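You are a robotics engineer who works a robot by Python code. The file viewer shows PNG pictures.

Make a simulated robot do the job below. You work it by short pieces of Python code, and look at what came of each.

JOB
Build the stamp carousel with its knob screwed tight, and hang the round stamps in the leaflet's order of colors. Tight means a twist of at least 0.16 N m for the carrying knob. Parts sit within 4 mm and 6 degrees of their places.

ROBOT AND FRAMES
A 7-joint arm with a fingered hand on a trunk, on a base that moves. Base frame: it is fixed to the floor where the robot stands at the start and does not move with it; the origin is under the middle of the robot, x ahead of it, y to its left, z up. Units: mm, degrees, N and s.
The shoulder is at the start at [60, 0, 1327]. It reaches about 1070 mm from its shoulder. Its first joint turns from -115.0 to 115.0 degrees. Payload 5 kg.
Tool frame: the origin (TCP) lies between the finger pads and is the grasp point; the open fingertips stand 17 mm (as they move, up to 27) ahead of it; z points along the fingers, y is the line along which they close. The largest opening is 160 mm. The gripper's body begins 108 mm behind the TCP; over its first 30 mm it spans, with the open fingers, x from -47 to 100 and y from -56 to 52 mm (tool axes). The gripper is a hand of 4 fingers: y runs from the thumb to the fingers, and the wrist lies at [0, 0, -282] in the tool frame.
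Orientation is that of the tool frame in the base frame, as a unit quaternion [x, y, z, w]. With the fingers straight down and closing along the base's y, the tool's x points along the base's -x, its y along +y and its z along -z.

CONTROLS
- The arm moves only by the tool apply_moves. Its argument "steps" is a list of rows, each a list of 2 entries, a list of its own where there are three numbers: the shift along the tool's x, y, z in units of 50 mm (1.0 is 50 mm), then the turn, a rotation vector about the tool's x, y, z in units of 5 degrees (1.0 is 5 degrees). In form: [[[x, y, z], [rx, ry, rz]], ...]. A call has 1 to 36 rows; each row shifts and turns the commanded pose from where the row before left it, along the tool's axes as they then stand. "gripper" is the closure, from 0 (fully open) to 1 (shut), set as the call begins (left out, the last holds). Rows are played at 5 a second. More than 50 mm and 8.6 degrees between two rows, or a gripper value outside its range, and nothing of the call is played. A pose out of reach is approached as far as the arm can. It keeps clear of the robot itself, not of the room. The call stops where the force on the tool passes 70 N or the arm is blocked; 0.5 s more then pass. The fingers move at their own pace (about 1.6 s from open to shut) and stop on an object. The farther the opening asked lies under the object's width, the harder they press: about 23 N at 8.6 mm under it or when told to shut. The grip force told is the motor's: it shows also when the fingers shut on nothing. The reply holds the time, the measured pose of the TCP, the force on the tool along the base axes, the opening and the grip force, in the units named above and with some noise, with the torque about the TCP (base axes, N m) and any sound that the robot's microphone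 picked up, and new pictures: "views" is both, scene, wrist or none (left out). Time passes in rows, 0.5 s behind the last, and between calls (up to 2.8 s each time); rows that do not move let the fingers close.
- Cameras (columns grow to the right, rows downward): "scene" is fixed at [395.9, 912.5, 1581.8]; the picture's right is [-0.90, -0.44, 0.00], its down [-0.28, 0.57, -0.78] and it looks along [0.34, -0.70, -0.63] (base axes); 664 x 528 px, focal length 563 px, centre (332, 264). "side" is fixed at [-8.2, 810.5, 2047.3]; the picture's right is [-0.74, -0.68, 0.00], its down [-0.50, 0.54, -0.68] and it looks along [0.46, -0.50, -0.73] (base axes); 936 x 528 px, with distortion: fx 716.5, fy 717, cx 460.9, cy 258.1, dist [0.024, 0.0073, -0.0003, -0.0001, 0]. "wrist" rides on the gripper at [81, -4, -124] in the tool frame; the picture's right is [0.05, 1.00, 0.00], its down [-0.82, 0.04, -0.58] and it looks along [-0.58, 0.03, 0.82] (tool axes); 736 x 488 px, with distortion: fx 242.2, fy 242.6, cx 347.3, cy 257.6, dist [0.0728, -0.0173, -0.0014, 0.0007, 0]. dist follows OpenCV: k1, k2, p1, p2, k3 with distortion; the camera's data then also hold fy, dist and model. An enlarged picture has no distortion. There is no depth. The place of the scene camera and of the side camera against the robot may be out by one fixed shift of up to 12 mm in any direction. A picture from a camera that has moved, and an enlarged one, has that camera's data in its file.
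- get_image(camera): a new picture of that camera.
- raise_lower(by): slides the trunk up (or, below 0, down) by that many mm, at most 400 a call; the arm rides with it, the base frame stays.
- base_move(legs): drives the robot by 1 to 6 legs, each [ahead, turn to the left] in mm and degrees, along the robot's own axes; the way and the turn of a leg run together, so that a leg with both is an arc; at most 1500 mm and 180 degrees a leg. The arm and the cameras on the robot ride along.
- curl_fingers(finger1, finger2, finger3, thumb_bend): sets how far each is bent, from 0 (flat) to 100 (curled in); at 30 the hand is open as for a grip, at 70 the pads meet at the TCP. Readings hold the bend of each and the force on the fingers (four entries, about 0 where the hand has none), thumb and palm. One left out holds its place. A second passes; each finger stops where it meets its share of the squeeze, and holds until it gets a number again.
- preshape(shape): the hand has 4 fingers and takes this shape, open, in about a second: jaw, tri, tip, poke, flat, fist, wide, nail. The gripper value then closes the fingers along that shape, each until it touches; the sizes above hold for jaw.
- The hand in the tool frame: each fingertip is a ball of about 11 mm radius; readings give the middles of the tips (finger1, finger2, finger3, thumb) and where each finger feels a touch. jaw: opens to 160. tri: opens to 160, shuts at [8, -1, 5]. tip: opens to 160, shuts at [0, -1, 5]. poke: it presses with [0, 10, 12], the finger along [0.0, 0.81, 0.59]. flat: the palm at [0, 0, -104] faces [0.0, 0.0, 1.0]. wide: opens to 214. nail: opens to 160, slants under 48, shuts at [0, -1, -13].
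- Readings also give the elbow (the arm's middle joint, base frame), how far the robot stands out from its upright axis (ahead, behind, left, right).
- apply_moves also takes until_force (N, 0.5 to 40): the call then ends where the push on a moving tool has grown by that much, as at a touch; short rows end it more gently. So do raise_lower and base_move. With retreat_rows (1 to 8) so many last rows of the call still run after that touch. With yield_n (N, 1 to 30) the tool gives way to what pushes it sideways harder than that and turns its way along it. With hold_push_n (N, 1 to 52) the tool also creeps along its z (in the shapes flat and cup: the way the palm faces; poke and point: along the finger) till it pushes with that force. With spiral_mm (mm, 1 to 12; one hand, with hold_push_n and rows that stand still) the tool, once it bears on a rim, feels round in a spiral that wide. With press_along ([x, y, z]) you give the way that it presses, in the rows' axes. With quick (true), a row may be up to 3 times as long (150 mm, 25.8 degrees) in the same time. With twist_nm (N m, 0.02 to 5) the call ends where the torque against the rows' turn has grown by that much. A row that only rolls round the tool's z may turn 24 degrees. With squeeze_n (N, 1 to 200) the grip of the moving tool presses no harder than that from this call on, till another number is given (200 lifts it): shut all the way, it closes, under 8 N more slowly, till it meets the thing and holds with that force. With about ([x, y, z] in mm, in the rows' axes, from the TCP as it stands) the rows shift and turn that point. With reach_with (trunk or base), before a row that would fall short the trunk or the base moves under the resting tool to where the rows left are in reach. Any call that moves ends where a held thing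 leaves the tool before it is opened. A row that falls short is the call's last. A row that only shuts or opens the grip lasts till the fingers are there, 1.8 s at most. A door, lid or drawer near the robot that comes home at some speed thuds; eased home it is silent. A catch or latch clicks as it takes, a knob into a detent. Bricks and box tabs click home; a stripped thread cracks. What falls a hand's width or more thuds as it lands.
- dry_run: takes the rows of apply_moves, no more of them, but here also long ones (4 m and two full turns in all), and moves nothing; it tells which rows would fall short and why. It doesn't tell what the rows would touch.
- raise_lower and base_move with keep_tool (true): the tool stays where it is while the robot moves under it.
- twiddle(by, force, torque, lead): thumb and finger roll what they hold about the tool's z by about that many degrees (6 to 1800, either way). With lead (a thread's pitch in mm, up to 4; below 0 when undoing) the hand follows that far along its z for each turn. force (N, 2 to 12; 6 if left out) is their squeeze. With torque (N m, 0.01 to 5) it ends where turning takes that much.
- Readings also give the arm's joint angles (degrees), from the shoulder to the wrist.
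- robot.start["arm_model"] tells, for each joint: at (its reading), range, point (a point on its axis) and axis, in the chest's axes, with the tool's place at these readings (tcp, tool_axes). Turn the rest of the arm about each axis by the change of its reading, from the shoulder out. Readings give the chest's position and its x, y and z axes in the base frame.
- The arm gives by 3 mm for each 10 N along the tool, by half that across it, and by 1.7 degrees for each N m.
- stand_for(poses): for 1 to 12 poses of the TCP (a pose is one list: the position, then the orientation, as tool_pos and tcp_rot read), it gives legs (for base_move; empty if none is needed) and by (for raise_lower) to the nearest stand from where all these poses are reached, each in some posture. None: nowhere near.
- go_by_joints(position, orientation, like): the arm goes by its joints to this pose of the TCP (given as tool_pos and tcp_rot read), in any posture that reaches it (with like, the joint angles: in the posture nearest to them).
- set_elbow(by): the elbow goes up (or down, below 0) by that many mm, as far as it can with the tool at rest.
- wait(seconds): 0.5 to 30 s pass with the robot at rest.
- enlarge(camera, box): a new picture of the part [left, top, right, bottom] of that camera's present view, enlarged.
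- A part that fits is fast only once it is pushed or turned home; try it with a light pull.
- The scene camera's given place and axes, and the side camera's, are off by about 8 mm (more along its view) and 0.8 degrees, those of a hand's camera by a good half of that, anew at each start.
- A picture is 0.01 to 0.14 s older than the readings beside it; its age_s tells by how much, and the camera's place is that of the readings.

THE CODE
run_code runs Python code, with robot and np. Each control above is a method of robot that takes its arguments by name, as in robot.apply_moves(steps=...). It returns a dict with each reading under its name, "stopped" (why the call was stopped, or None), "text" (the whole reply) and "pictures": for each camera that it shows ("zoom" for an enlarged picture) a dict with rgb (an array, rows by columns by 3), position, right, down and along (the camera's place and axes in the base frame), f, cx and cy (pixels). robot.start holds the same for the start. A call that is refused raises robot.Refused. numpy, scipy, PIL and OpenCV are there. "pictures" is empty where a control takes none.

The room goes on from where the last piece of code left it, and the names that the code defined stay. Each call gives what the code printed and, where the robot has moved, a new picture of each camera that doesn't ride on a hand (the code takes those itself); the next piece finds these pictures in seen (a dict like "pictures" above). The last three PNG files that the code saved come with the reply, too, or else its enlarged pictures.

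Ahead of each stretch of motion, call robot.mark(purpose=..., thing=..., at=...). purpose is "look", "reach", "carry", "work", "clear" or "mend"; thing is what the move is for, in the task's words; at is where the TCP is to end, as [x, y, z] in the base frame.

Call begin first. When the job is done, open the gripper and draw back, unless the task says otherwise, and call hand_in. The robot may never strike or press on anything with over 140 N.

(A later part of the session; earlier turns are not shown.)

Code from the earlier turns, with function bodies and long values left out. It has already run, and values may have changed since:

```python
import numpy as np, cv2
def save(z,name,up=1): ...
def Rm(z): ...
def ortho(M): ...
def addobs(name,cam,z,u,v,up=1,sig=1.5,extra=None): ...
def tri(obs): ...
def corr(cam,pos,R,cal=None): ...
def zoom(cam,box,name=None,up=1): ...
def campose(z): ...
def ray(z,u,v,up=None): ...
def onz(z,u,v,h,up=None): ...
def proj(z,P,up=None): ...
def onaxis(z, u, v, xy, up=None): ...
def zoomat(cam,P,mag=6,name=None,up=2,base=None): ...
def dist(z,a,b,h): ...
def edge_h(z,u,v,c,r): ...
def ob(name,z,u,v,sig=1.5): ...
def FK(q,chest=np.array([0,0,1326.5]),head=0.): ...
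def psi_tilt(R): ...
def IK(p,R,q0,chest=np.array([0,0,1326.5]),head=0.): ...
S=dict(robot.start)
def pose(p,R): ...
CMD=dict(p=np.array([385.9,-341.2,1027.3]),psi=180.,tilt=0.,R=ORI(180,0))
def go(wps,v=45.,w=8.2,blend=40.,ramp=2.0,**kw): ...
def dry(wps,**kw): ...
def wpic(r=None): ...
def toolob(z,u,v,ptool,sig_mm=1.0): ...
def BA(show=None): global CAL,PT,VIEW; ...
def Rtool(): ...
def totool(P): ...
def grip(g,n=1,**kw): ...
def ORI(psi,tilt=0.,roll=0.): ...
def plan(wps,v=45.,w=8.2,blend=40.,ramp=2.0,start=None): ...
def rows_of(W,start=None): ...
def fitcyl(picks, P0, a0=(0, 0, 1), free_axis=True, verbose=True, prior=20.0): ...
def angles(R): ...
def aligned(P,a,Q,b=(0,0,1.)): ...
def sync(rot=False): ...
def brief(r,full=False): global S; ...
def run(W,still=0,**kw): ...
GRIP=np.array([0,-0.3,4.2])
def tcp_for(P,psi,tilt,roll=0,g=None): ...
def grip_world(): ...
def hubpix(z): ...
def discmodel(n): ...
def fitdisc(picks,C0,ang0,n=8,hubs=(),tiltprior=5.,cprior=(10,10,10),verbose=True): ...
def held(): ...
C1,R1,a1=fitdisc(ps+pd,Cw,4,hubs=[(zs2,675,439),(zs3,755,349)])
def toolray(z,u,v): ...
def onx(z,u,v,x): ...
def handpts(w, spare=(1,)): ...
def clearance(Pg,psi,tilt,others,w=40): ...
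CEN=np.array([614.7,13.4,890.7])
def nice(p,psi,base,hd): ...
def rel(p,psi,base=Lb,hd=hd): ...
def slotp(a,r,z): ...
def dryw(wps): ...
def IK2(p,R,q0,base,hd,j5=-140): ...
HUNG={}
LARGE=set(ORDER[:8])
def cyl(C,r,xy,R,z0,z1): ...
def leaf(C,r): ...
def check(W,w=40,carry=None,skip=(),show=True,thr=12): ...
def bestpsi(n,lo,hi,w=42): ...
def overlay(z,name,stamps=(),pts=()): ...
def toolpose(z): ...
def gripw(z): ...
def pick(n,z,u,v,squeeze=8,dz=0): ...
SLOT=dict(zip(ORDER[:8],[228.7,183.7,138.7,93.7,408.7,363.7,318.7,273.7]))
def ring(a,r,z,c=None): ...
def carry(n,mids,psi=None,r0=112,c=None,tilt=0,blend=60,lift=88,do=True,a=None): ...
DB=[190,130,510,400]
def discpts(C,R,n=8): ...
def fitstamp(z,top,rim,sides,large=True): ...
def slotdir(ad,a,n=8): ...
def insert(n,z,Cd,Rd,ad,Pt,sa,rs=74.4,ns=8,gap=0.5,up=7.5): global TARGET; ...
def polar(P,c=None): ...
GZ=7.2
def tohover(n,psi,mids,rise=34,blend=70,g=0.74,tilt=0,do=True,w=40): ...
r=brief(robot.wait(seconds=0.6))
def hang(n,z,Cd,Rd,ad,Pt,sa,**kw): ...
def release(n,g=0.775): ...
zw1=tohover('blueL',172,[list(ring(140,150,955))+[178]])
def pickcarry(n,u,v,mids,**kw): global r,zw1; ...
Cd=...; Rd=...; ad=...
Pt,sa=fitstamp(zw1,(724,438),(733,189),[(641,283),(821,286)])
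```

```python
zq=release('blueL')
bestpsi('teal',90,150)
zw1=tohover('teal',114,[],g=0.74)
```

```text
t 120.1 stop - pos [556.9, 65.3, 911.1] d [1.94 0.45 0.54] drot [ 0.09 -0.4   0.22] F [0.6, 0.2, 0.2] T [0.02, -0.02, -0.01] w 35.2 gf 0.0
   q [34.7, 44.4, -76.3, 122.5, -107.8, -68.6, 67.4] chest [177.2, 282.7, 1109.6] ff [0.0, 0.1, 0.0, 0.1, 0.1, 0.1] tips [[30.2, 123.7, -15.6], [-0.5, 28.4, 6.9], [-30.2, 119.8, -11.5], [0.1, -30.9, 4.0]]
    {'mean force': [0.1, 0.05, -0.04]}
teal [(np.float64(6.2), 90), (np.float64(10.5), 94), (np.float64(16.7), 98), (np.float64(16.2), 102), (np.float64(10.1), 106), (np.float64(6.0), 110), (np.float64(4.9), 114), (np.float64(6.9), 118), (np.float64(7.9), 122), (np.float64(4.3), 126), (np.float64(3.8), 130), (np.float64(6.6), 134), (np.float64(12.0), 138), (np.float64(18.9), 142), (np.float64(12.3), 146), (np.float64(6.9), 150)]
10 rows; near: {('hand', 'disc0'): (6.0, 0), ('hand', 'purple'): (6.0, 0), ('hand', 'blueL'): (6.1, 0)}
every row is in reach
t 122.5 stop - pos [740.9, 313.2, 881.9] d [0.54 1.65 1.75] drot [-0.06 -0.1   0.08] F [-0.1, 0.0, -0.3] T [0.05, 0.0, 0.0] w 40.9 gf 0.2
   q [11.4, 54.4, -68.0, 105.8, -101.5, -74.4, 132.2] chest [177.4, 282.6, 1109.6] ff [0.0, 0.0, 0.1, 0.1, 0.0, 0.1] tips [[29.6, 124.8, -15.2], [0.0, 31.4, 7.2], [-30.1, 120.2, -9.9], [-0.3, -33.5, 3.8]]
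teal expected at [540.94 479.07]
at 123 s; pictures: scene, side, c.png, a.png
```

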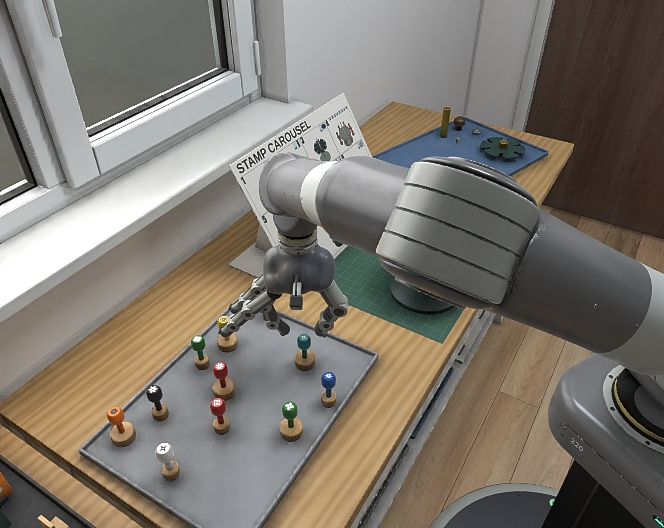

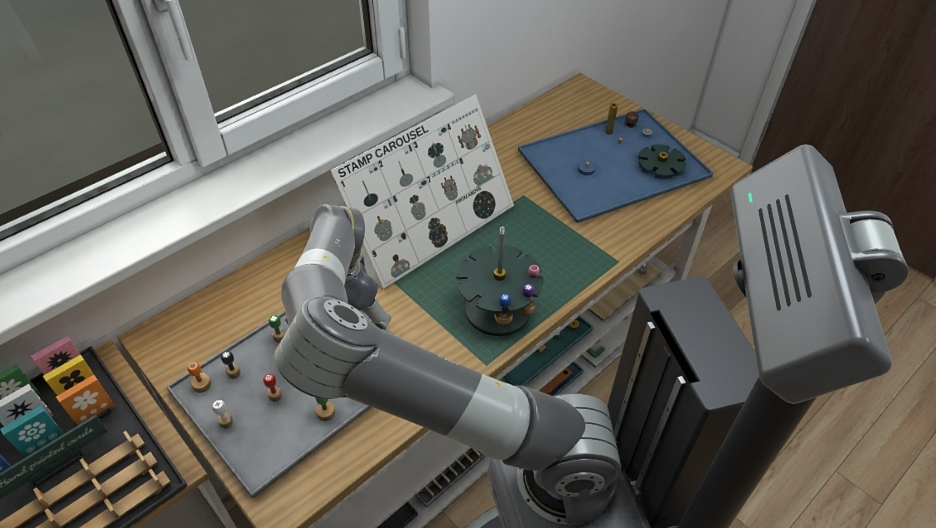

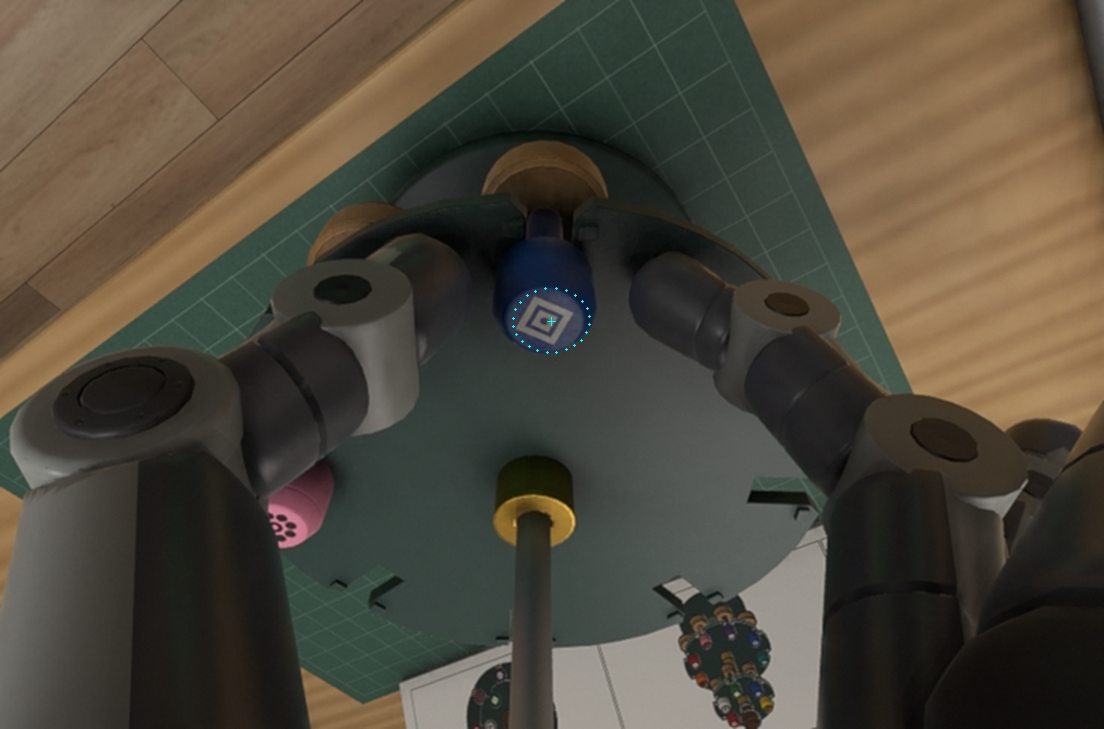

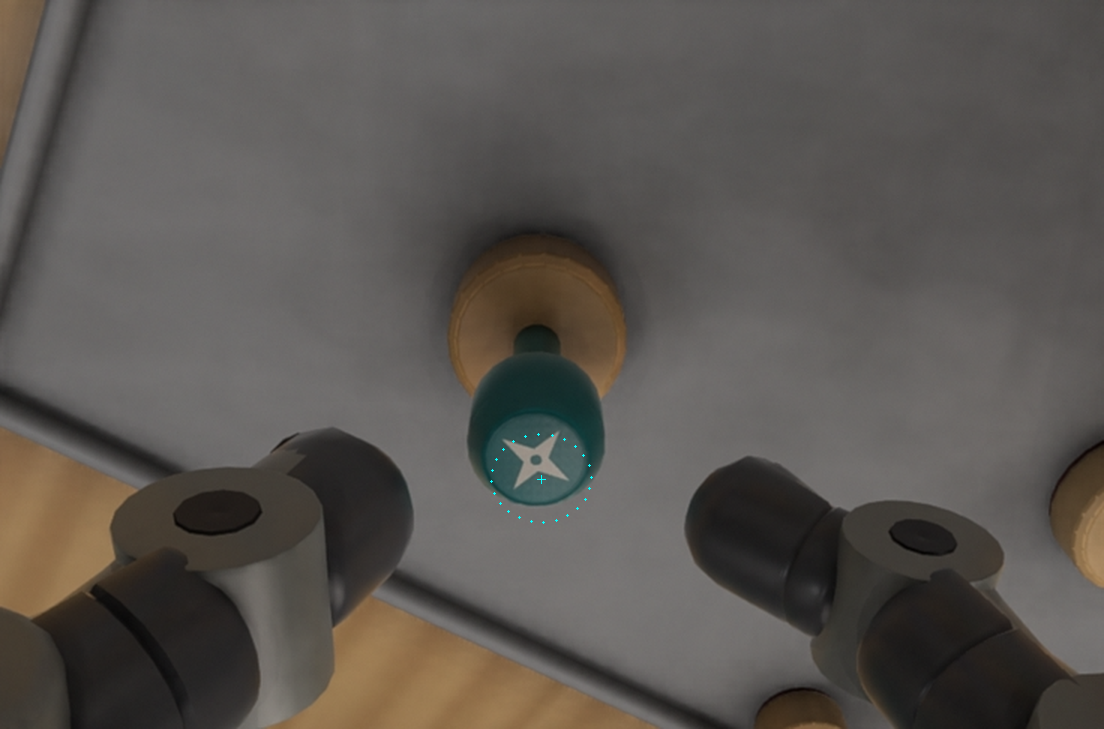

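```python
def pick(n,z,u,v,psi=None,dz=0):
    g=gripw(z); zt=np.mean([g[2],grip_world()[2],(CMD['p']+CMD['R']@GRIP)[2]+1.5])
    print('picture pose',g,'reading',grip_world())
    P=onz(z,u,v,855.96+g[2]-zt); d=P-[0,0,GZ+dz]-g; print(n,'seen at',P,'move',d)
    want=grip_world()+d; T=CMD['p']+d; psi=CMD['psi'] if psi is None else psi
    if psi!=CMD['psi']: T=T+CMD['R']@GRIP-ORI(psi,CMD['tilt'])@GRIP
    W=plan([list(T+[0,0,13])+[psi],list(T)],v=12,ramp=1,blend=6); check(W,w=42,skip=[n],thr=8)
    run(W); print('err',grip_world()-want)
    return want
def pickcarry(n,u,v,mids,ppsi=None,**kw):
    global zw1,r
    want=pick(n,zw1,u,v,ppsi)
    r=grip(1.0,1,squeeze_n=8)
    if 17<S['gripper_width']<24:
        r=carry(n,mids,**kw)
        if r is not None:
            zw1=zoom('wrist',DB,None,2); overlay(zw1,'a.png',pts=discpts(Cd,Rd,6 if n not in LARGE else 8))
SLOT['teal']=93.3
pickcarry('teal',536,459,[list(ring(84,175,940))+[96]],ppsi=101)
```

```text
picture pose [740.29 314.67 877.89] reading [740.63 313.07 877.7 ]
teal seen at [737.56 314.55 856.17] move [ -2.74  -0.12 -28.92]
4 rows; near: {}
t 123.8 stop - pos [739.0, 313.1, 853.6] d [1.36 1.74 2.37] drot [0.  0.  0.2] F [-0.5, 0.3, -1.1] T [-0.02, -0.01, 0.01] w 40.9 gf 0.0
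   q [12.1, 57.0, -66.3, 106.6, -98.9, -72.3, 142.5] chest [177.2, 282.7, 1109.6] ff [0.0, 0.0, 0.0, 0.0, 0.1, 0.1] tips [[29.6, 124.8, -15.2], [0.0, 31.4, 7.2], [-30.1, 120.2, -9.9], [-0.3, -33.5, 3.8]]
err [0.81 0.09 0.62]
t 125.1 stop - pos [739.0, 313.2, 853.6] d [1.36 1.84 2.37] drot [0.  0.  0.2] F [-0.7, -0.2, 0.8] T [0.0, 0.03, 0.0] w 19.7 gf 7.9
   q [12.1, 57.0, -66.3, 106.6, -98.9, -72.2, 142.4] chest [177.2, 282.7, 1109.6] ff [0.0, 5.0, 0.0, 0.0, 5.0, 0.1] tips [[29.8, 120.7, -12.1], [0.2, 18.0, 6.5], [-30.4, 117.1, -7.5], [-0.4, -24.4, 4.9]]
    {'mean force': [0.14, -0.13, 0.01], 'touch': [None, [0.1, 12.3, 6.2], None, [-1.7, -12.7, 4.4]]}
9 rows; near: {('load', 'disc0'): (11.4, 8)}
every row is in reach
t 127.3 stop - pos [608.6, 124.1, 920.5] d [ 0.05 -1.13  0.8 ] drot [ 0.25 -0.07  0.35] F [-0.5, -0.5, -0.1] T [0.03, 0.01, 0.01] w 19.3 gf 8.2
   q [24.9, 47.2, -78.3, 119.7, -105.1, -73.6, 123.7] chest [177.2, 282.6, 1109.6] ff [0.1, 7.0, 0.0, 0.0, 6.9, 0.0] tips [[29.5, 98.3, 3.8], [0.2, 18.0, 6.5], [-28.5, 103.8, 1.3], [-0.7, -23.1, 4.1]]
    {'touch': [None, [-0.1, 11.5, 5.7], None, [-0.5, -12.4, 4.1]]}
at 127 s; pictures: scene, side, a.png
```

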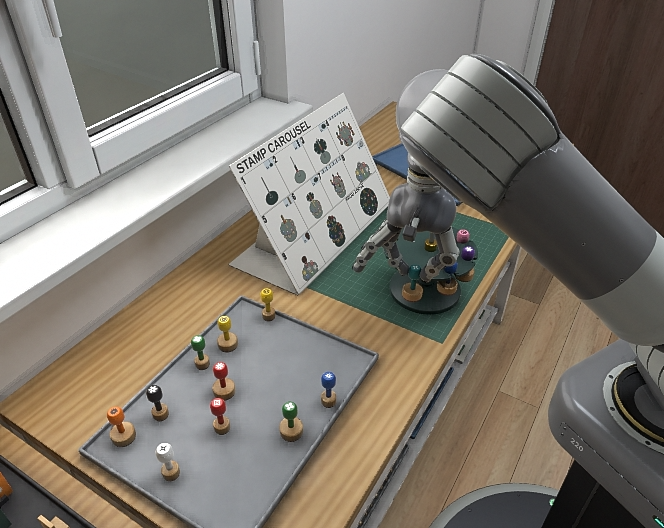

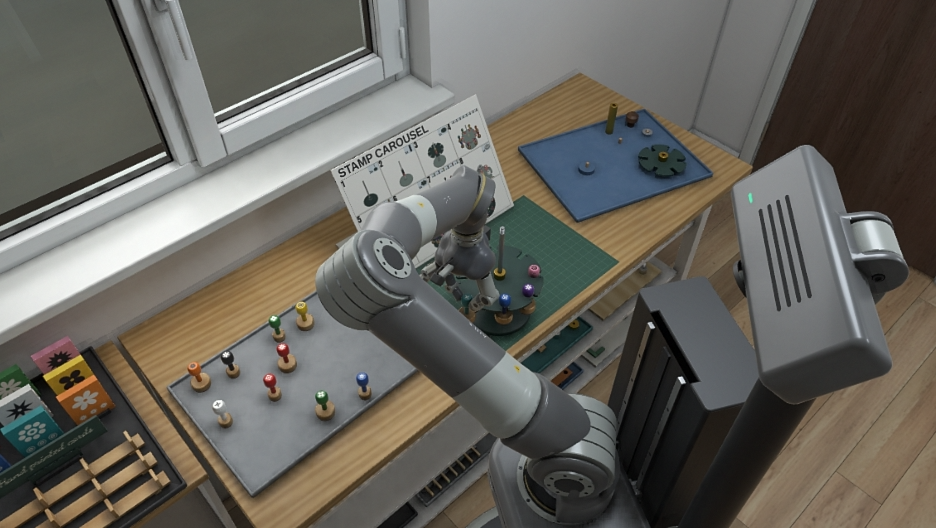

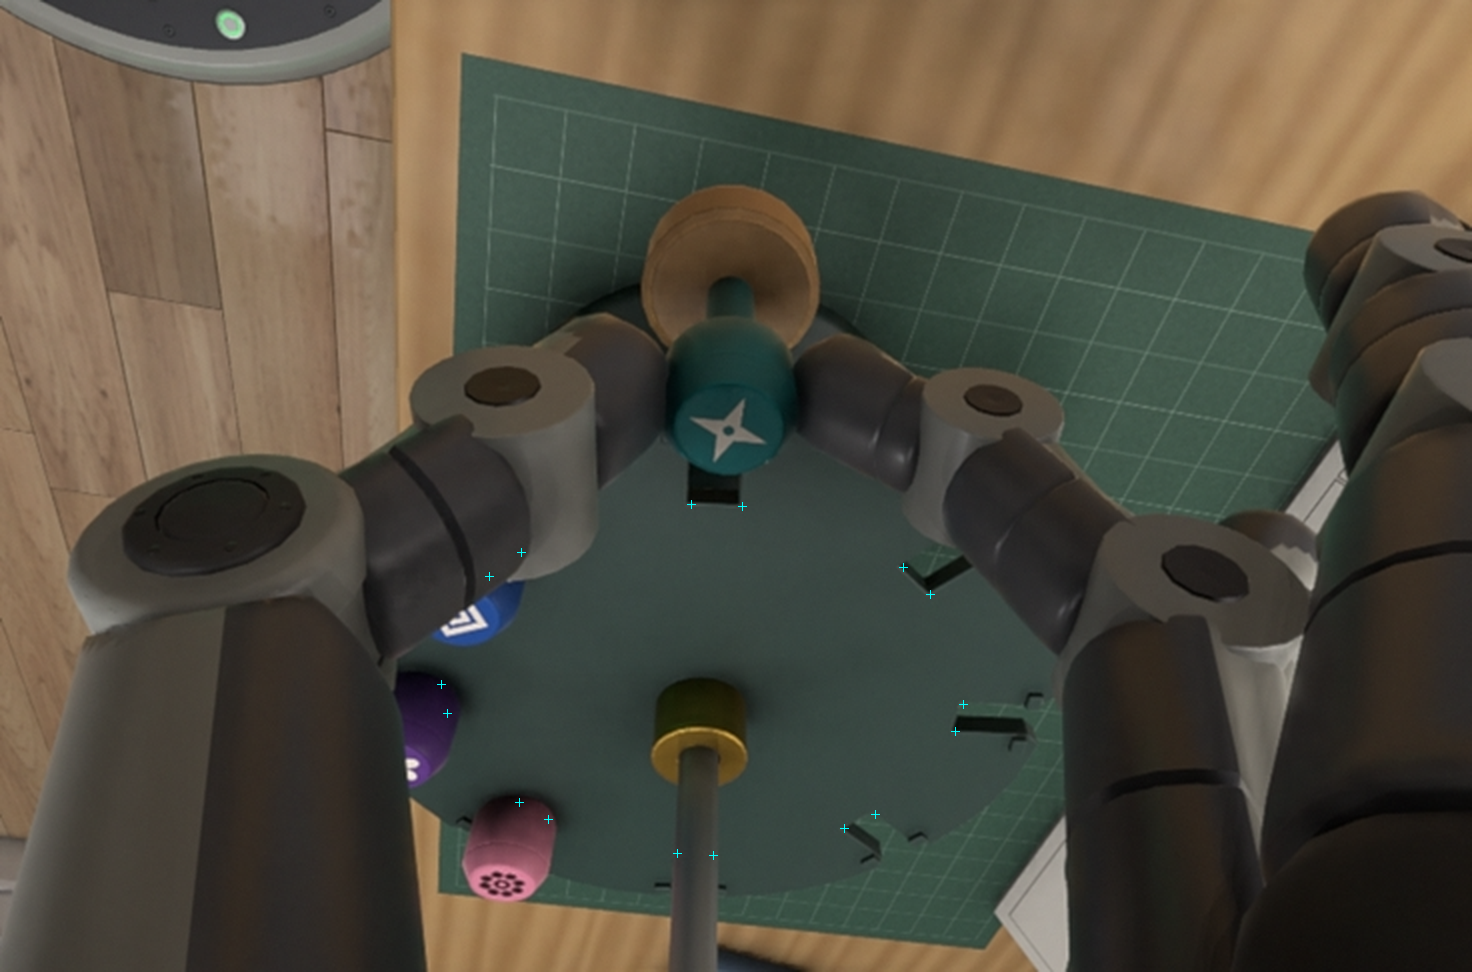

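```python
Cd,Rd,ad=fitdisc([(zw1,*p) for p in [(686,502),(739,505),(900,566),(927,594),(960,703),(952,730),(872,812),(842,826)]],C1,3,hubs=[(zw1,699,757)],cprior=(5,5,2),tiltprior=1.0)
Pt,sa=fitstamp(zw1,(728,430),(732,184),[(641,280),(819,283)])
print('pink',polar(onz(zw1,502,884,Cd[2]+22),Cd))
zq=hang('teal',zw1,Cd,Rd,ad,Pt,sa,gap=1.6,rs=74.2)
```

```text
C [612.79  15.99 890.08] ang 3.4 normal lean [-0.42 -0.38] idx [5, 4, 3, 2, 1, 0, 15, 14] maxres [0.22 0.2  0.14 0.16 0.16 0.05 0.07 0.13 0.02]
stamp top [607.35 124.99 923.45] lean [-0.56 -0.26] res [ 0.04 -0.09 -0.09]
pink (np.float64(72.4), np.float64(-132.8), np.float64(22.0))
6 rows; near: {('hand', 'disc0'): (3.0, 5)}
t 129.3 stop - pos [612.9, 89.9, 909.8] d [ 3.56 -0.28 -0.58] drot [0.16 0.   0.35] F [1.0, 0.5, 0.4] T [0.01, 0.0, -0.01] w 19.3 gf 8.2
   q [31.5, 49.0, -75.4, 116.7, -103.9, -73.6, 120.7] chest [177.4, 282.7, 1109.6] ff [0.0, 7.6, 0.0, 0.1, 7.3, 0.0] tips [[29.5, 98.3, 3.8], [0.2, 18.0, 6.5], [-28.5, 103.8, 1.3], [-0.7, -23.1, 4.1]]
    {'touch': [None, [-0.7, 11.2, 7.5], None, [-2.2, -14.5, 3.9]]}
err [ 3.08 -1.08 -1.63] radial -1.275396133099283
at 129 s; pictures: scene, side, b.png
```

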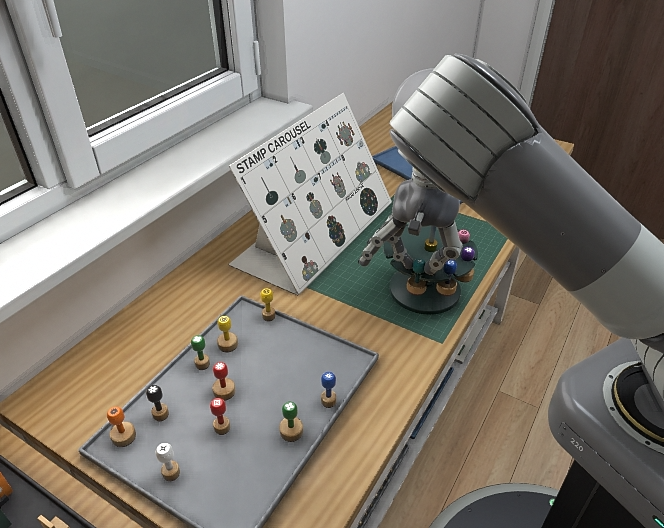

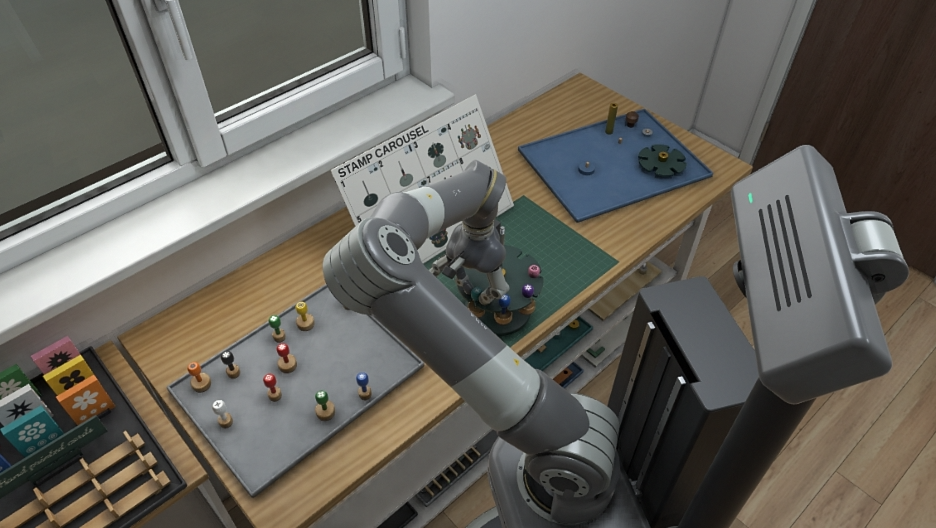

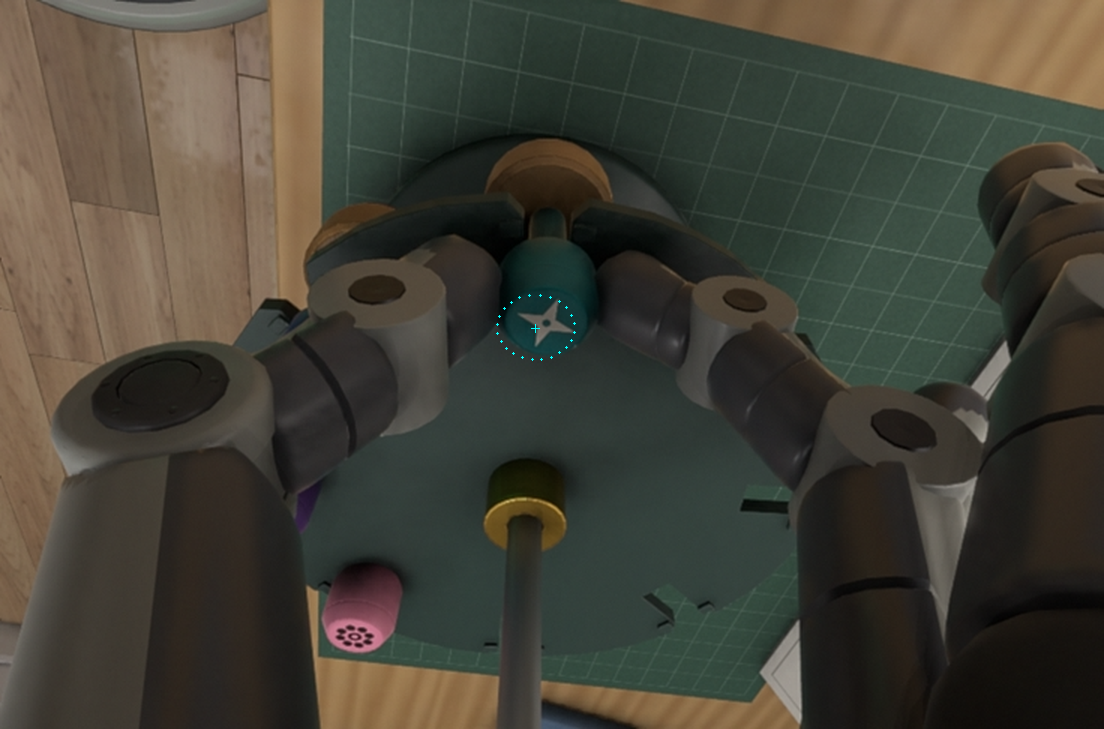

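```python
zq=release('teal')
print(S["joints allow a turn about the tool's z of"])
bestpsi('greenL',140,310)
z0=CMD['p']+[0,0,40]
for pp,ps in[(160,46.5),(270,406.5)]:
    dryw([list(z0),list(PT['greenL']+[0,0,50])+[pp],list(PT['greenL']),list(PT['greenL']+[0,0,85]),list(ring(50,130,935))+[ps],list(ring(46.5,74,912))])
```

```text
t 130.8 stop - pos [612.7, 89.9, 910.0] d [ 3.36 -0.28 -0.38] drot [ 0.25 -0.07  0.35] F [0.5, -0.6, 0.0] T [-0.01, 0.02, 0.03] w 36.5 gf 7.5
   q [31.5, 48.9, -75.4, 116.7, -103.9, -73.6, 120.6] chest [177.2, 282.7, 1109.6] ff [0.1, 0.0, 0.1, 0.0, 0.0, 0.0] tips [[30.0, 120.6, -11.2], [0.2, 26.9, 5.0], [-29.6, 122.2, -13.1], [0.6, -30.1, 3.5]]
    {'mean force': [-0.04, 0.22, 0.77]}
[50.0, -320.0]
greenL [(np.float64(-3.1), 140), (np.float64(3.1), 144), (np.float64(9.7), 148), (np.float64(16.5), 152), (np.float64(21.6), 156), (np.float64(21.6), 160), (np.float64(21.7), 164), (np.float64(21.5), 168), (np.float64(21.8), 172), (np.float64(22.4), 176), (np.float64(23.5), 180), (np.float64(24.8), 184), (np.float64(26.6), 188), (np.float64(28.6), 192), (np.float64(30.8), 196), (np.float64(33.0), 200), (np.float64(35.5), 204), (np.float64(38.1), 208), (np.float64(40.5), 212), (np.float64(42.9), 216), (np.float64(45.4), 220), (np.float64(48.0), 224), (np.float64(50.5), 228), (np.float64(53.1), 232), (np.float64(55.7), 236), (np.float64(58.2), 240), (np.float64(60.7), 244), (np.float64(63.2), 248), (np.float64(61.1), 252), (np.float64(58.4), 256), (np.float64(55.8), 260), (np.float64(53.5), 264), (np.float64(51.4), 268), (np.float64(49.5), 272), (np.float64(47.0), 276), (np.float64(41.5), 280), (np.float64(36.0), 284), (np.float64(30.5), 288), (np.float64(24.9), 292), (np.float64(19.4), 296), (np.float64(14.0), 300), (np.float64(8.8), 304), (np.float64(4.0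), 308)]
10 every row is in reach

15 every row is in reach
at 131 s; pictures: scene, side, c.png
```

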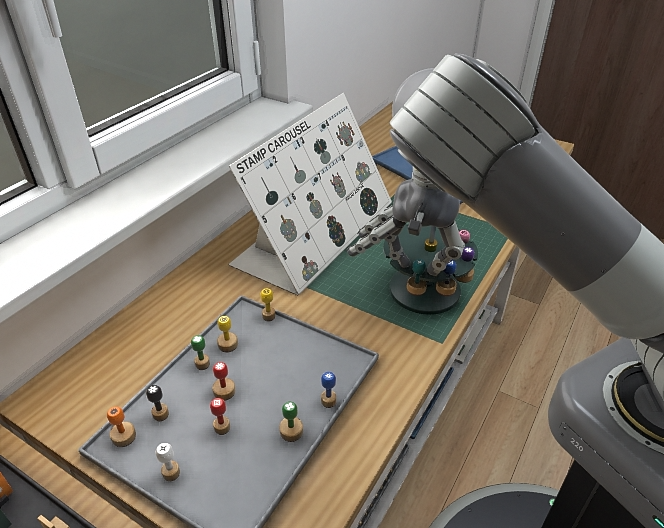

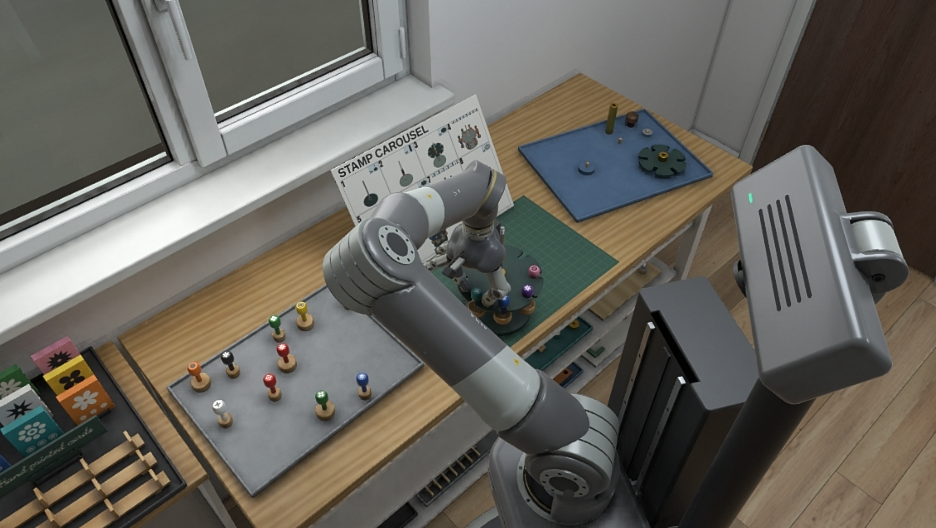

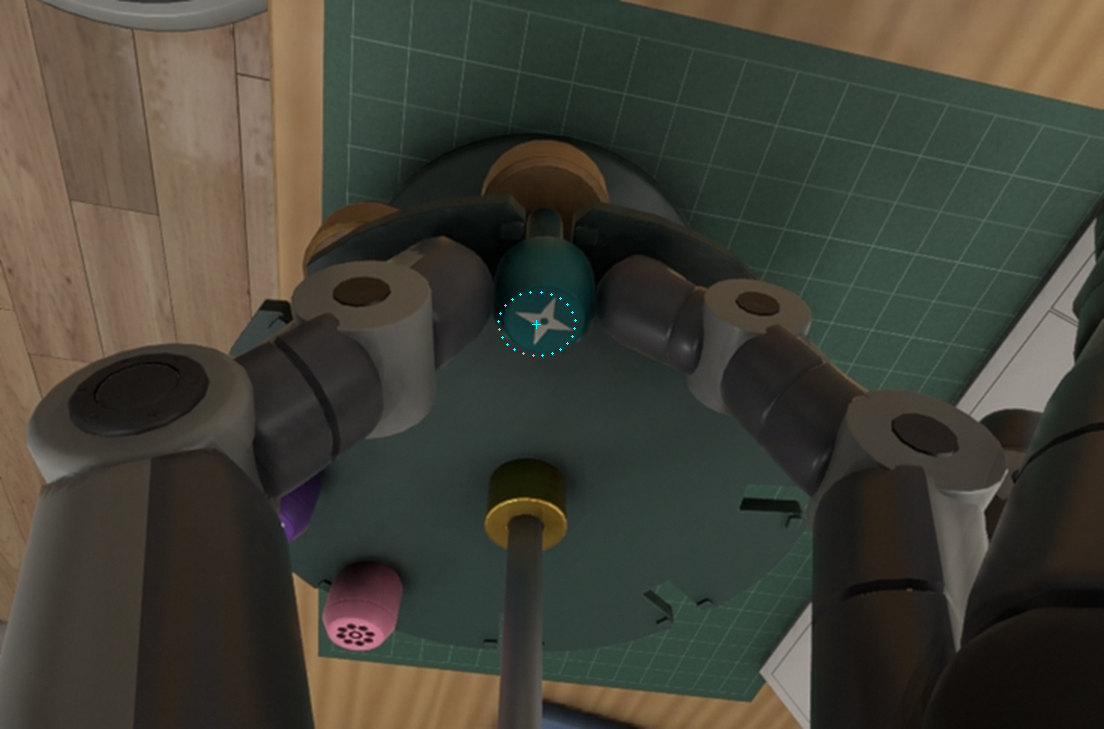

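```python
zw1=tohover('greenL',250,[list(ring(88,200,955))+[150]])
```

```text
22 rows; near: {('hand', 'disc0'): (5.8, 0), ('hand', 'blueL'): (5.0, 0), ('hand', 'teal'): (7.1, 0)}
every row is in reach
t 136.4 stop - pos [689.5, 450.2, 881.9] d [2.03 0.38 1.74] drot [ 0.07 -0.09  0.21] F [-0.3, 1.2, 0.1] T [0.02, 0.02, -0.03] w 40.6 gf 0.0
   q [-0.8, 40.4, -56.3, 113.3, -119.9, -59.3, 14.0] chest [177.2, 282.6, 1109.6] ff [0.0, 0.0, 0.0, 0.0, 0.1, 0.0] tips [[29.7, 123.0, -13.4], [-0.2, 31.9, 6.7], [-29.8, 124.6, -14.8], [0.6, -32.9, 4.0]]
greenL expected at [566.86 454.09]
at 136 s; pictures: scene, side, a.png
```

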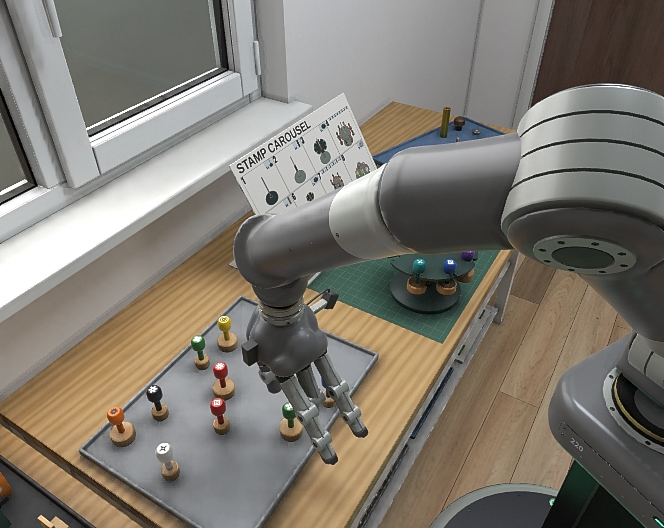

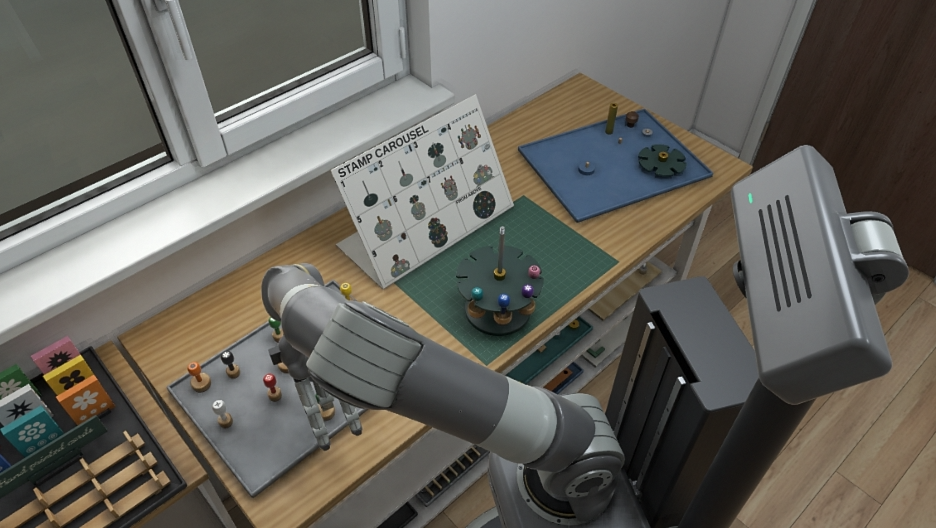

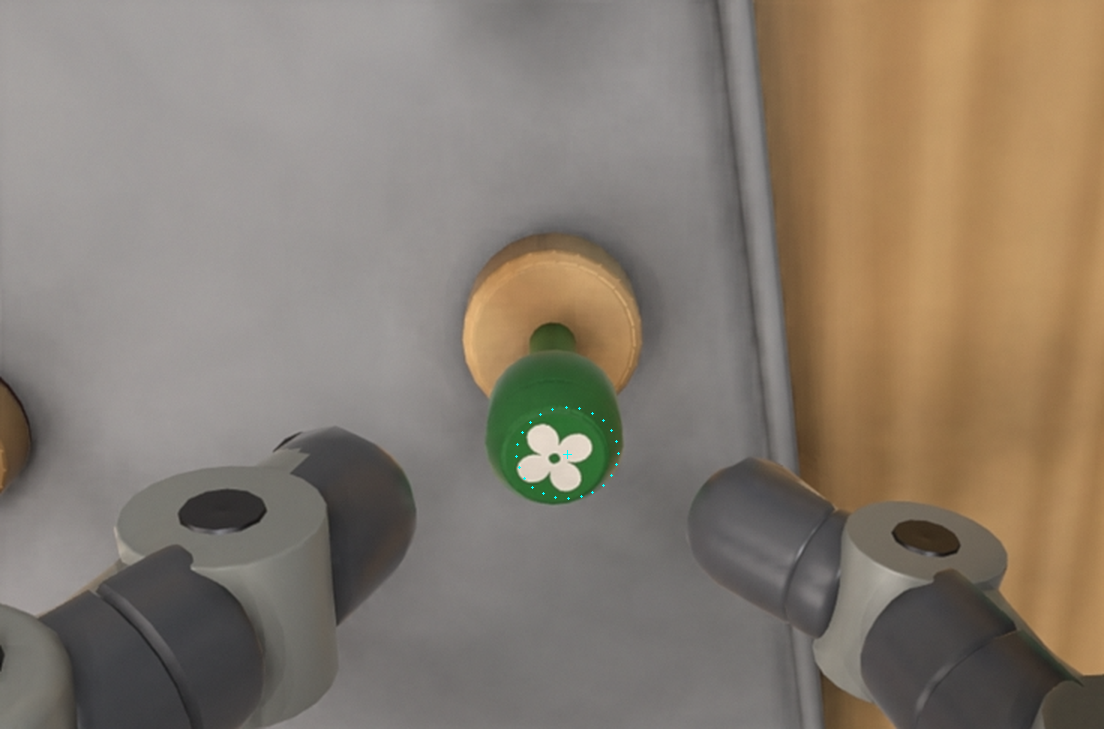

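```python
SLOT['greenL']=406.3
pickcarry('greenL',554,458,[list(ring(65,215,945))+[375]],psi=399)
```

```text
picture pose [690.83 450.81 877.76] reading [689.79 450.1  877.7 ]
greenL seen at [690.01 449.73 856.08] move [ -0.82  -1.08 -28.88]
4 rows; near: {}
t 137.7 stop - pos [687.8, 450.8, 853.2] d [1.15 2.07 1.92] drot [ 0.07 -0.09  0.21] F [0.6, -0.5, 0.0] T [0.0, 0.0, -0.02] w 40.6 gf 0.0
   q [1.1, 43.0, -53.7, 113.8, -117.6, -56.3, 10.8] chest [177.2, 282.8, 1109.6] ff [0.1, 0.0, 0.0, 0.0, 0.0, 0.0] tips [[29.7, 123.0, -13.4], [-0.2, 31.9, 6.7], [-29.8, 124.6, -14.8], [0.6, -32.9, 4.0]]
err [-0.88  1.68  0.18]
t 139.0 stop - pos [687.8, 450.8, 853.2] d [1.15 2.07 1.92] drot [ 0.07 -0.09  0.21] F [0.0, -1.0, 0.1] T [0.02, 0.01, -0.01] w 20.9 gf 7.8
   q [1.1, 43.0, -53.7, 113.8, -117.6, -56.3, 10.8] chest [177.2, 282.8, 1109.5] ff [0.0, 5.2, 0.0, 0.0, 5.2, 0.0] tips [[30.0, 118.8, -9.8], [-0.2, 20.2, 6.3], [-30.4, 121.2, -12.4], [-0.6, -21.0, 4.2]]
    {'mean force': [0.06, 0.08, 0.1], 'touch': [None, [0.7, 12.7, 6.1], None, [-0.5, -11.1, 4.2]]}
22 rows; near: {('load', 'disc0'): (11.5, 21)}
every row is in reach
t 144.0 stop - pos [692.0, 95.8, 922.3] d [-0.27  1.66  2.6 ] drot [ 0.08 -0.22  0.01] F [-0.2, -0.3, -1.3] T [-0.01, 0.03, 0.0] w 20.8 gf 8.6
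   q [55.6, 32.5, -36.4, 103.6, -139.6, -60.4, -158.0] chest [177.2, 282.6, 1109.6] ff [0.0, 6.6, 0.1, 0.0, 6.5, 0.0] tips [[29.4, 95.9, 4.1], [-0.2, 20.2, 6.3], [-29.8, 94.8, 5.8], [0.4, -20.6, 3.7]]
    {'touch': [None, [-0.4, 12.8, 6.5], None, [0.0, -11.2, 3.9]]}
at 144 s; pictures: scene, side, a.png
```

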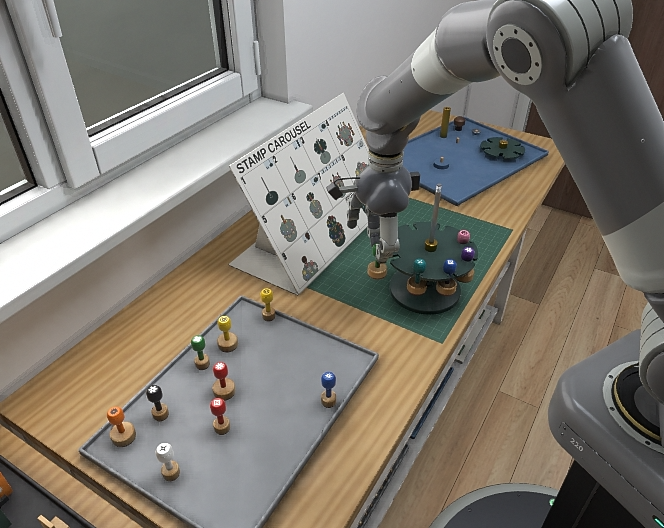

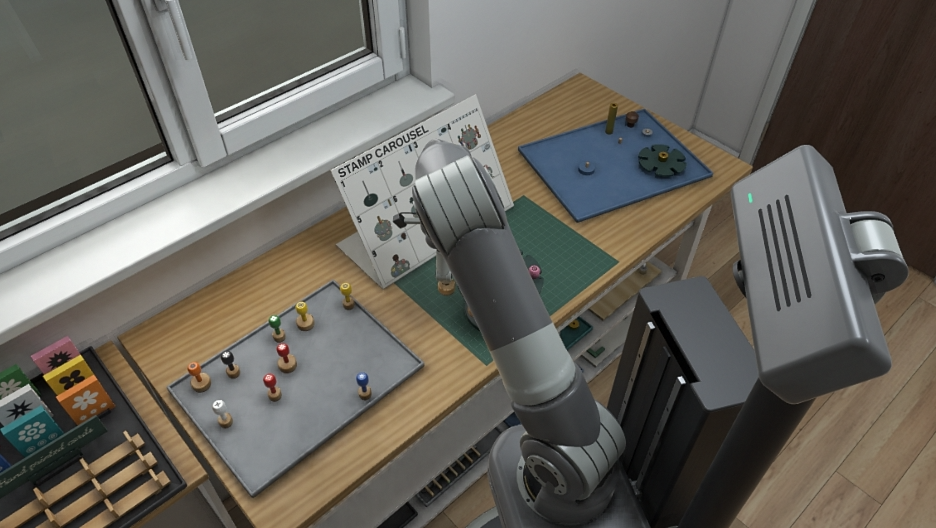

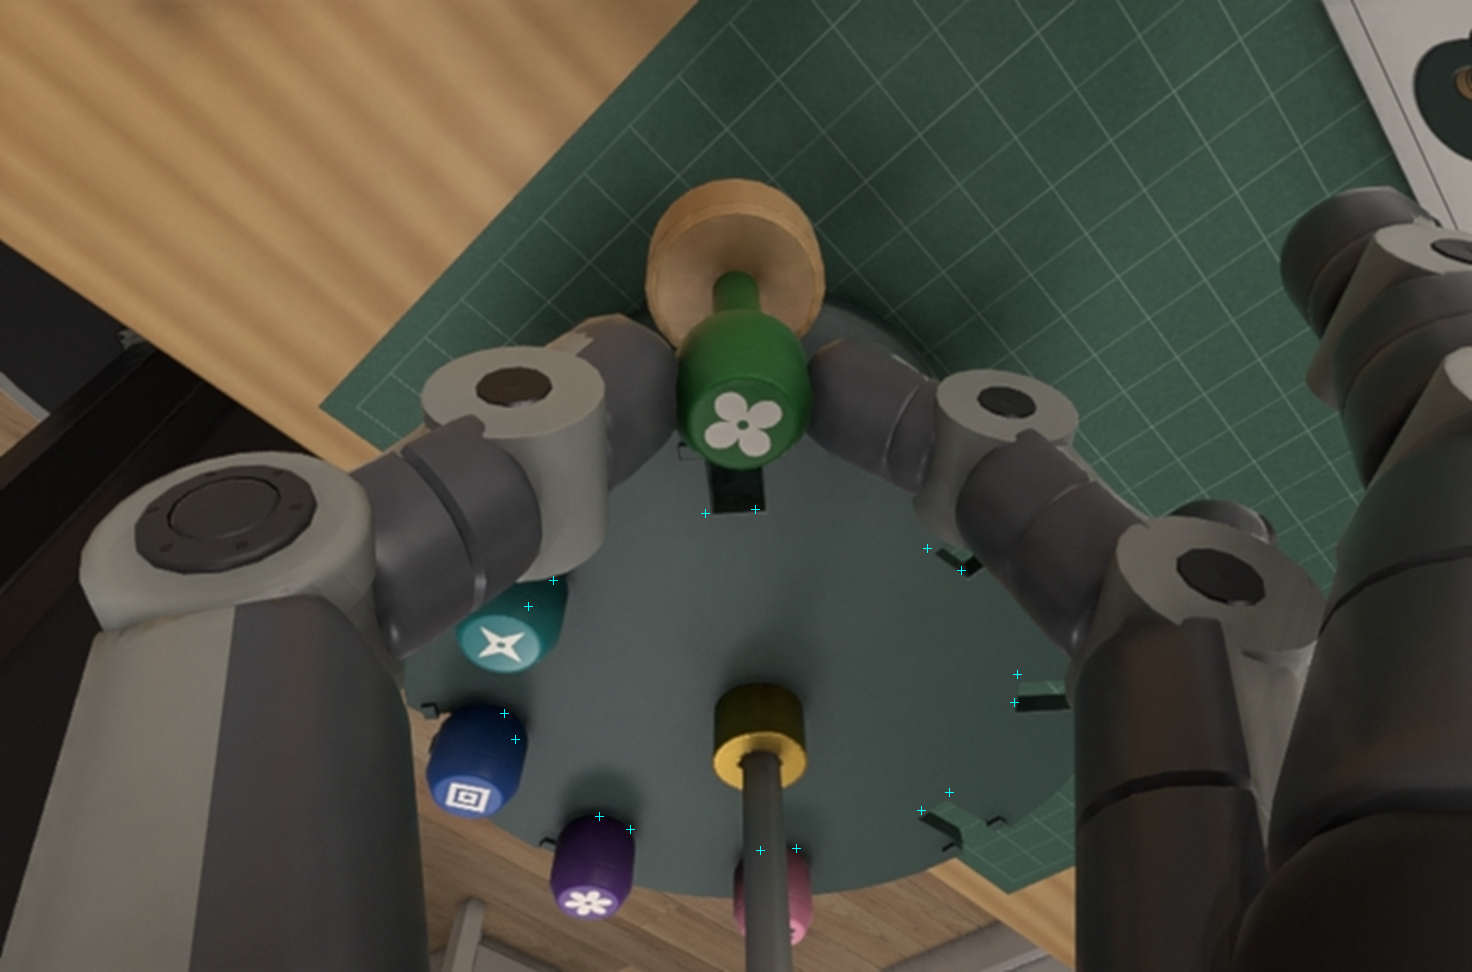

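```python
Cd,Rd,ad=fitdisc([(zw1,*p) for p in [(712,515),(766,512),(933,553),(966,578),(1019,684),(1015,712),(947,801),(918,818)]],C1,1.5,hubs=[(zw1,760,762)],cprior=(5,5,2),tiltprior=1.0)
Pt,sa=fitstamp(zw1,(743,424),(737,178),[(646,275),(825,277)])
for k,p in dict(teal=(501,645),blueL=(467,797),purple=(588,903)).items():
    q=onz(zw1,*p,Cd[2]+22); q=onz(zw1,*p,Cd[2]+22-(q-Cd)[:2]@Rd[:2,2]); print(k,polar(q,Cd)); HUNG[k]=q-Cd+CEN
zq=hang('greenL',zw1,Cd,Rd,ad,Pt,sa,gap=2.0,rs=74.2)
```

```text
C [612.55  15.49 891.05] ang 1.96 normal lean [-0.27  0.24] idx [3, 2, 1, 0, 15, 14, 13, 12] maxres [0.25 0.6  0.35 0.1  0.12 0.1  0.07 0.09 0.08]
stamp top [693.25  95.89 925.35] lean [ 0.48 -0.87] res [ 0.05 -0.11 -0.14]
teal (np.float64(75.4), np.float64(91.6), np.float64(21.7))
blueL (np.float64(74.4), np.float64(136.6), np.float64(21.5))
purple (np.float64(73.8), np.float64(-178.7), np.float64(21.7))
7 rows; near: {('hand', 'disc0'): (0.7, 6)}
t 146.3 stop - pos [664.6, 67.5, 910.5] d [ 2.18 -0.09  1.1 ] drot [ 0.04 -0.11 -0.1 ] F [1.0, 0.6, 0.3] T [0.03, 0.03, 0.01] w 21.0 gf 7.7
   q [59.7, 31.8, -35.6, 106.4, -140.5, -57.5, -163.1] chest [177.3, 282.6, 1109.7] ff [0.1, 6.7, 0.0, 0.1, 7.5, 0.0] tips [[29.4, 95.9, 4.1], [-0.2, 20.2, 6.3], [-29.8, 94.8, 5.8], [0.4, -20.6, 3.7]]
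    {'touch': [None, [-0.4, 12.7, 5.6], None, [-1.6, -12.2, 6.1]]}
err [ 1.9  -2.13 -1.85] radial -0.26088552824370026
at 146 s; pictures: scene, side, b.png
```

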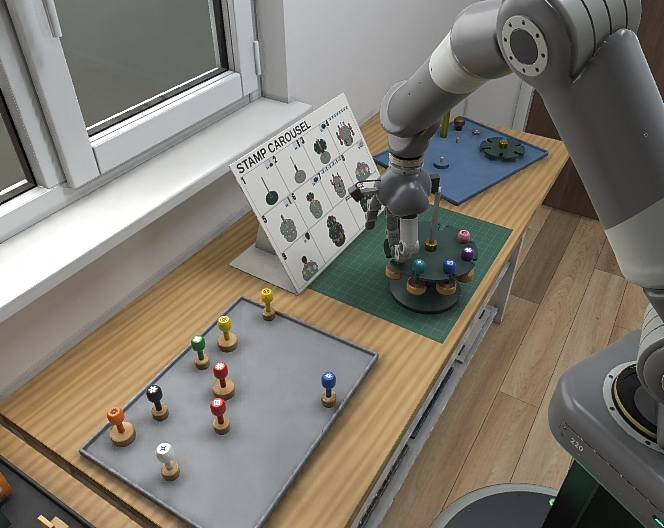

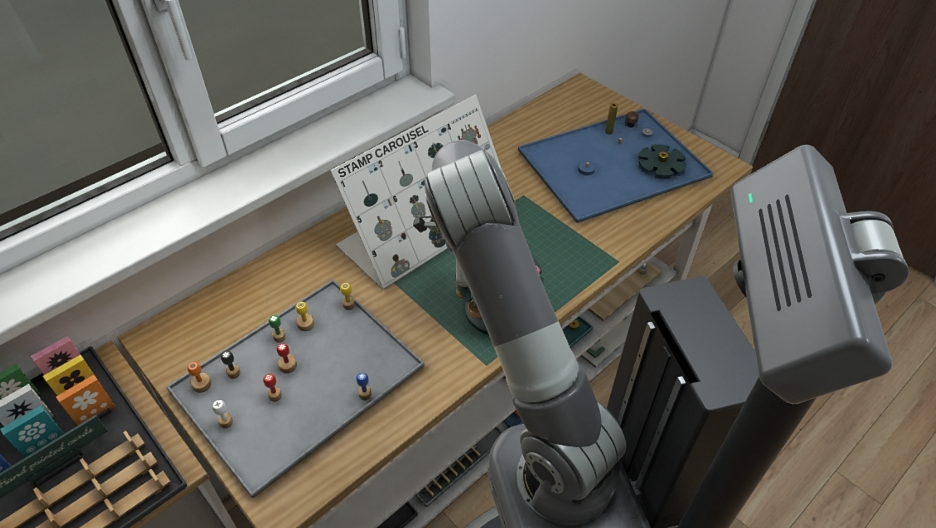

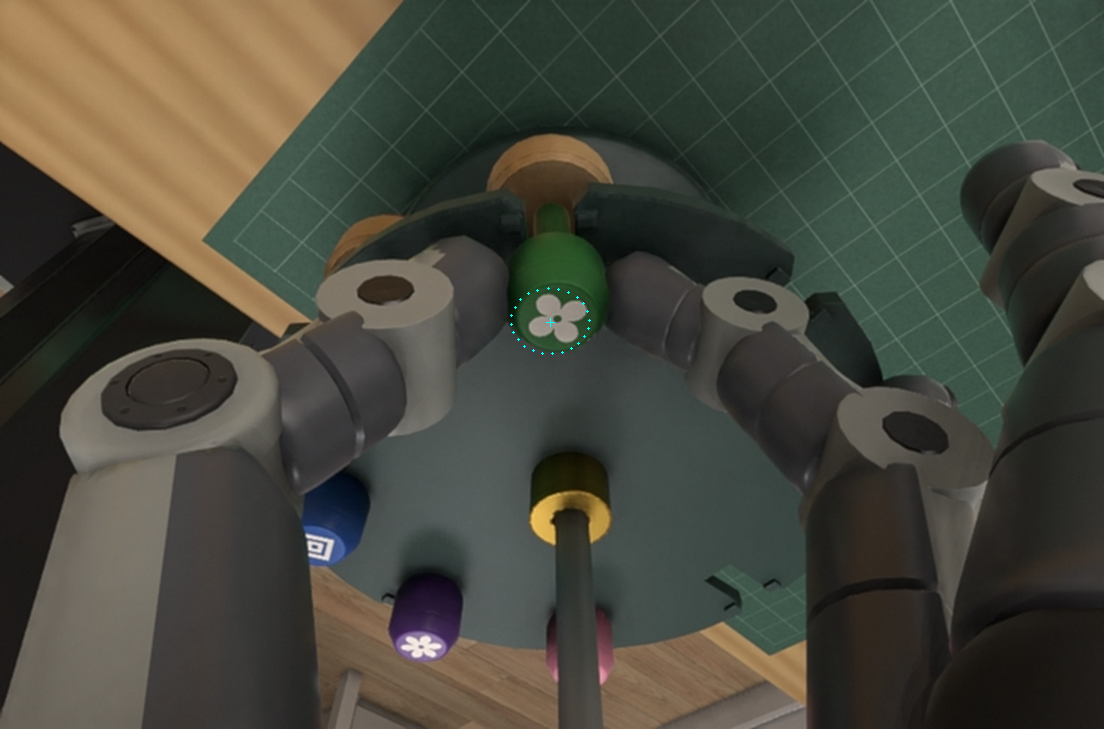

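```python
zq=release('greenL')
bestpsi('yellowL',370,410)
zw1=tohover('yellowL',392,[])
```

```text
t 147.8 stop - pos [664.5, 67.8, 910.6] d [2.08 0.21 1.2 ] drot [ 0.04 -0.11 -0.1 ] F [0.0, 0.0, 0.8] T [0.02, 0.01, 0.03] w 39.0 gf 8.0
   q [59.6, 31.8, -35.7, 106.4, -140.5, -57.4, -163.1] chest [177.2, 282.7, 1109.6] ff [0.0, 0.0, 0.1, 0.1, 0.2, 0.0] tips [[29.4, 121.4, -11.3], [0.2, 26.5, 5.0], [-29.9, 121.5, -11.3], [0.5, -32.4, 3.3]]
    {'mean force': [0.0, -0.21, 0.53]}
yellowL [(np.float64(-9.0), 370), (np.float64(-2.1), 374), (np.float64(4.9), 378), (np.float64(11.8), 382), (np.float64(14.4), 386), (np.float64(16.8), 390), (np.float64(19.3), 394), (np.float64(21.8), 398), (np.float64(24.4), 402), (np.float64(26.9), 406), (np.float64(29.5), 410)]
11 rows; near: {('hand', 'disc0'): (3.5, 0), ('hand', 'teal'): (3.8, 0), ('hand', 'greenL'): (7.6, 0)}
every row is in reach
t 150.7 stop - pos [892.3, 339.6, 881.2] d [0.6  2.07 1.04] drot [ 0.28 -0.16  0.05] F [0.1, 0.3, 0.3] T [-0.02, -0.02, 0.01] w 40.1 gf 0.2
   q [40.7, 53.7, -29.7, 69.9, -132.3, -74.2, -116.0] chest [177.2, 282.7, 1109.6] ff [0.1, 0.0, 0.1, 0.1, 0.1, 0.0] tips [[30.3, 124.8, -15.1], [0.5, 30.7, 7.1], [-30.2, 116.7, -8.1], [-0.3, -33.5, 3.9]]
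yellowL expected at [562.08 488.5 ]
at 151 s; pictures: scene, side, c.png, a.png
```

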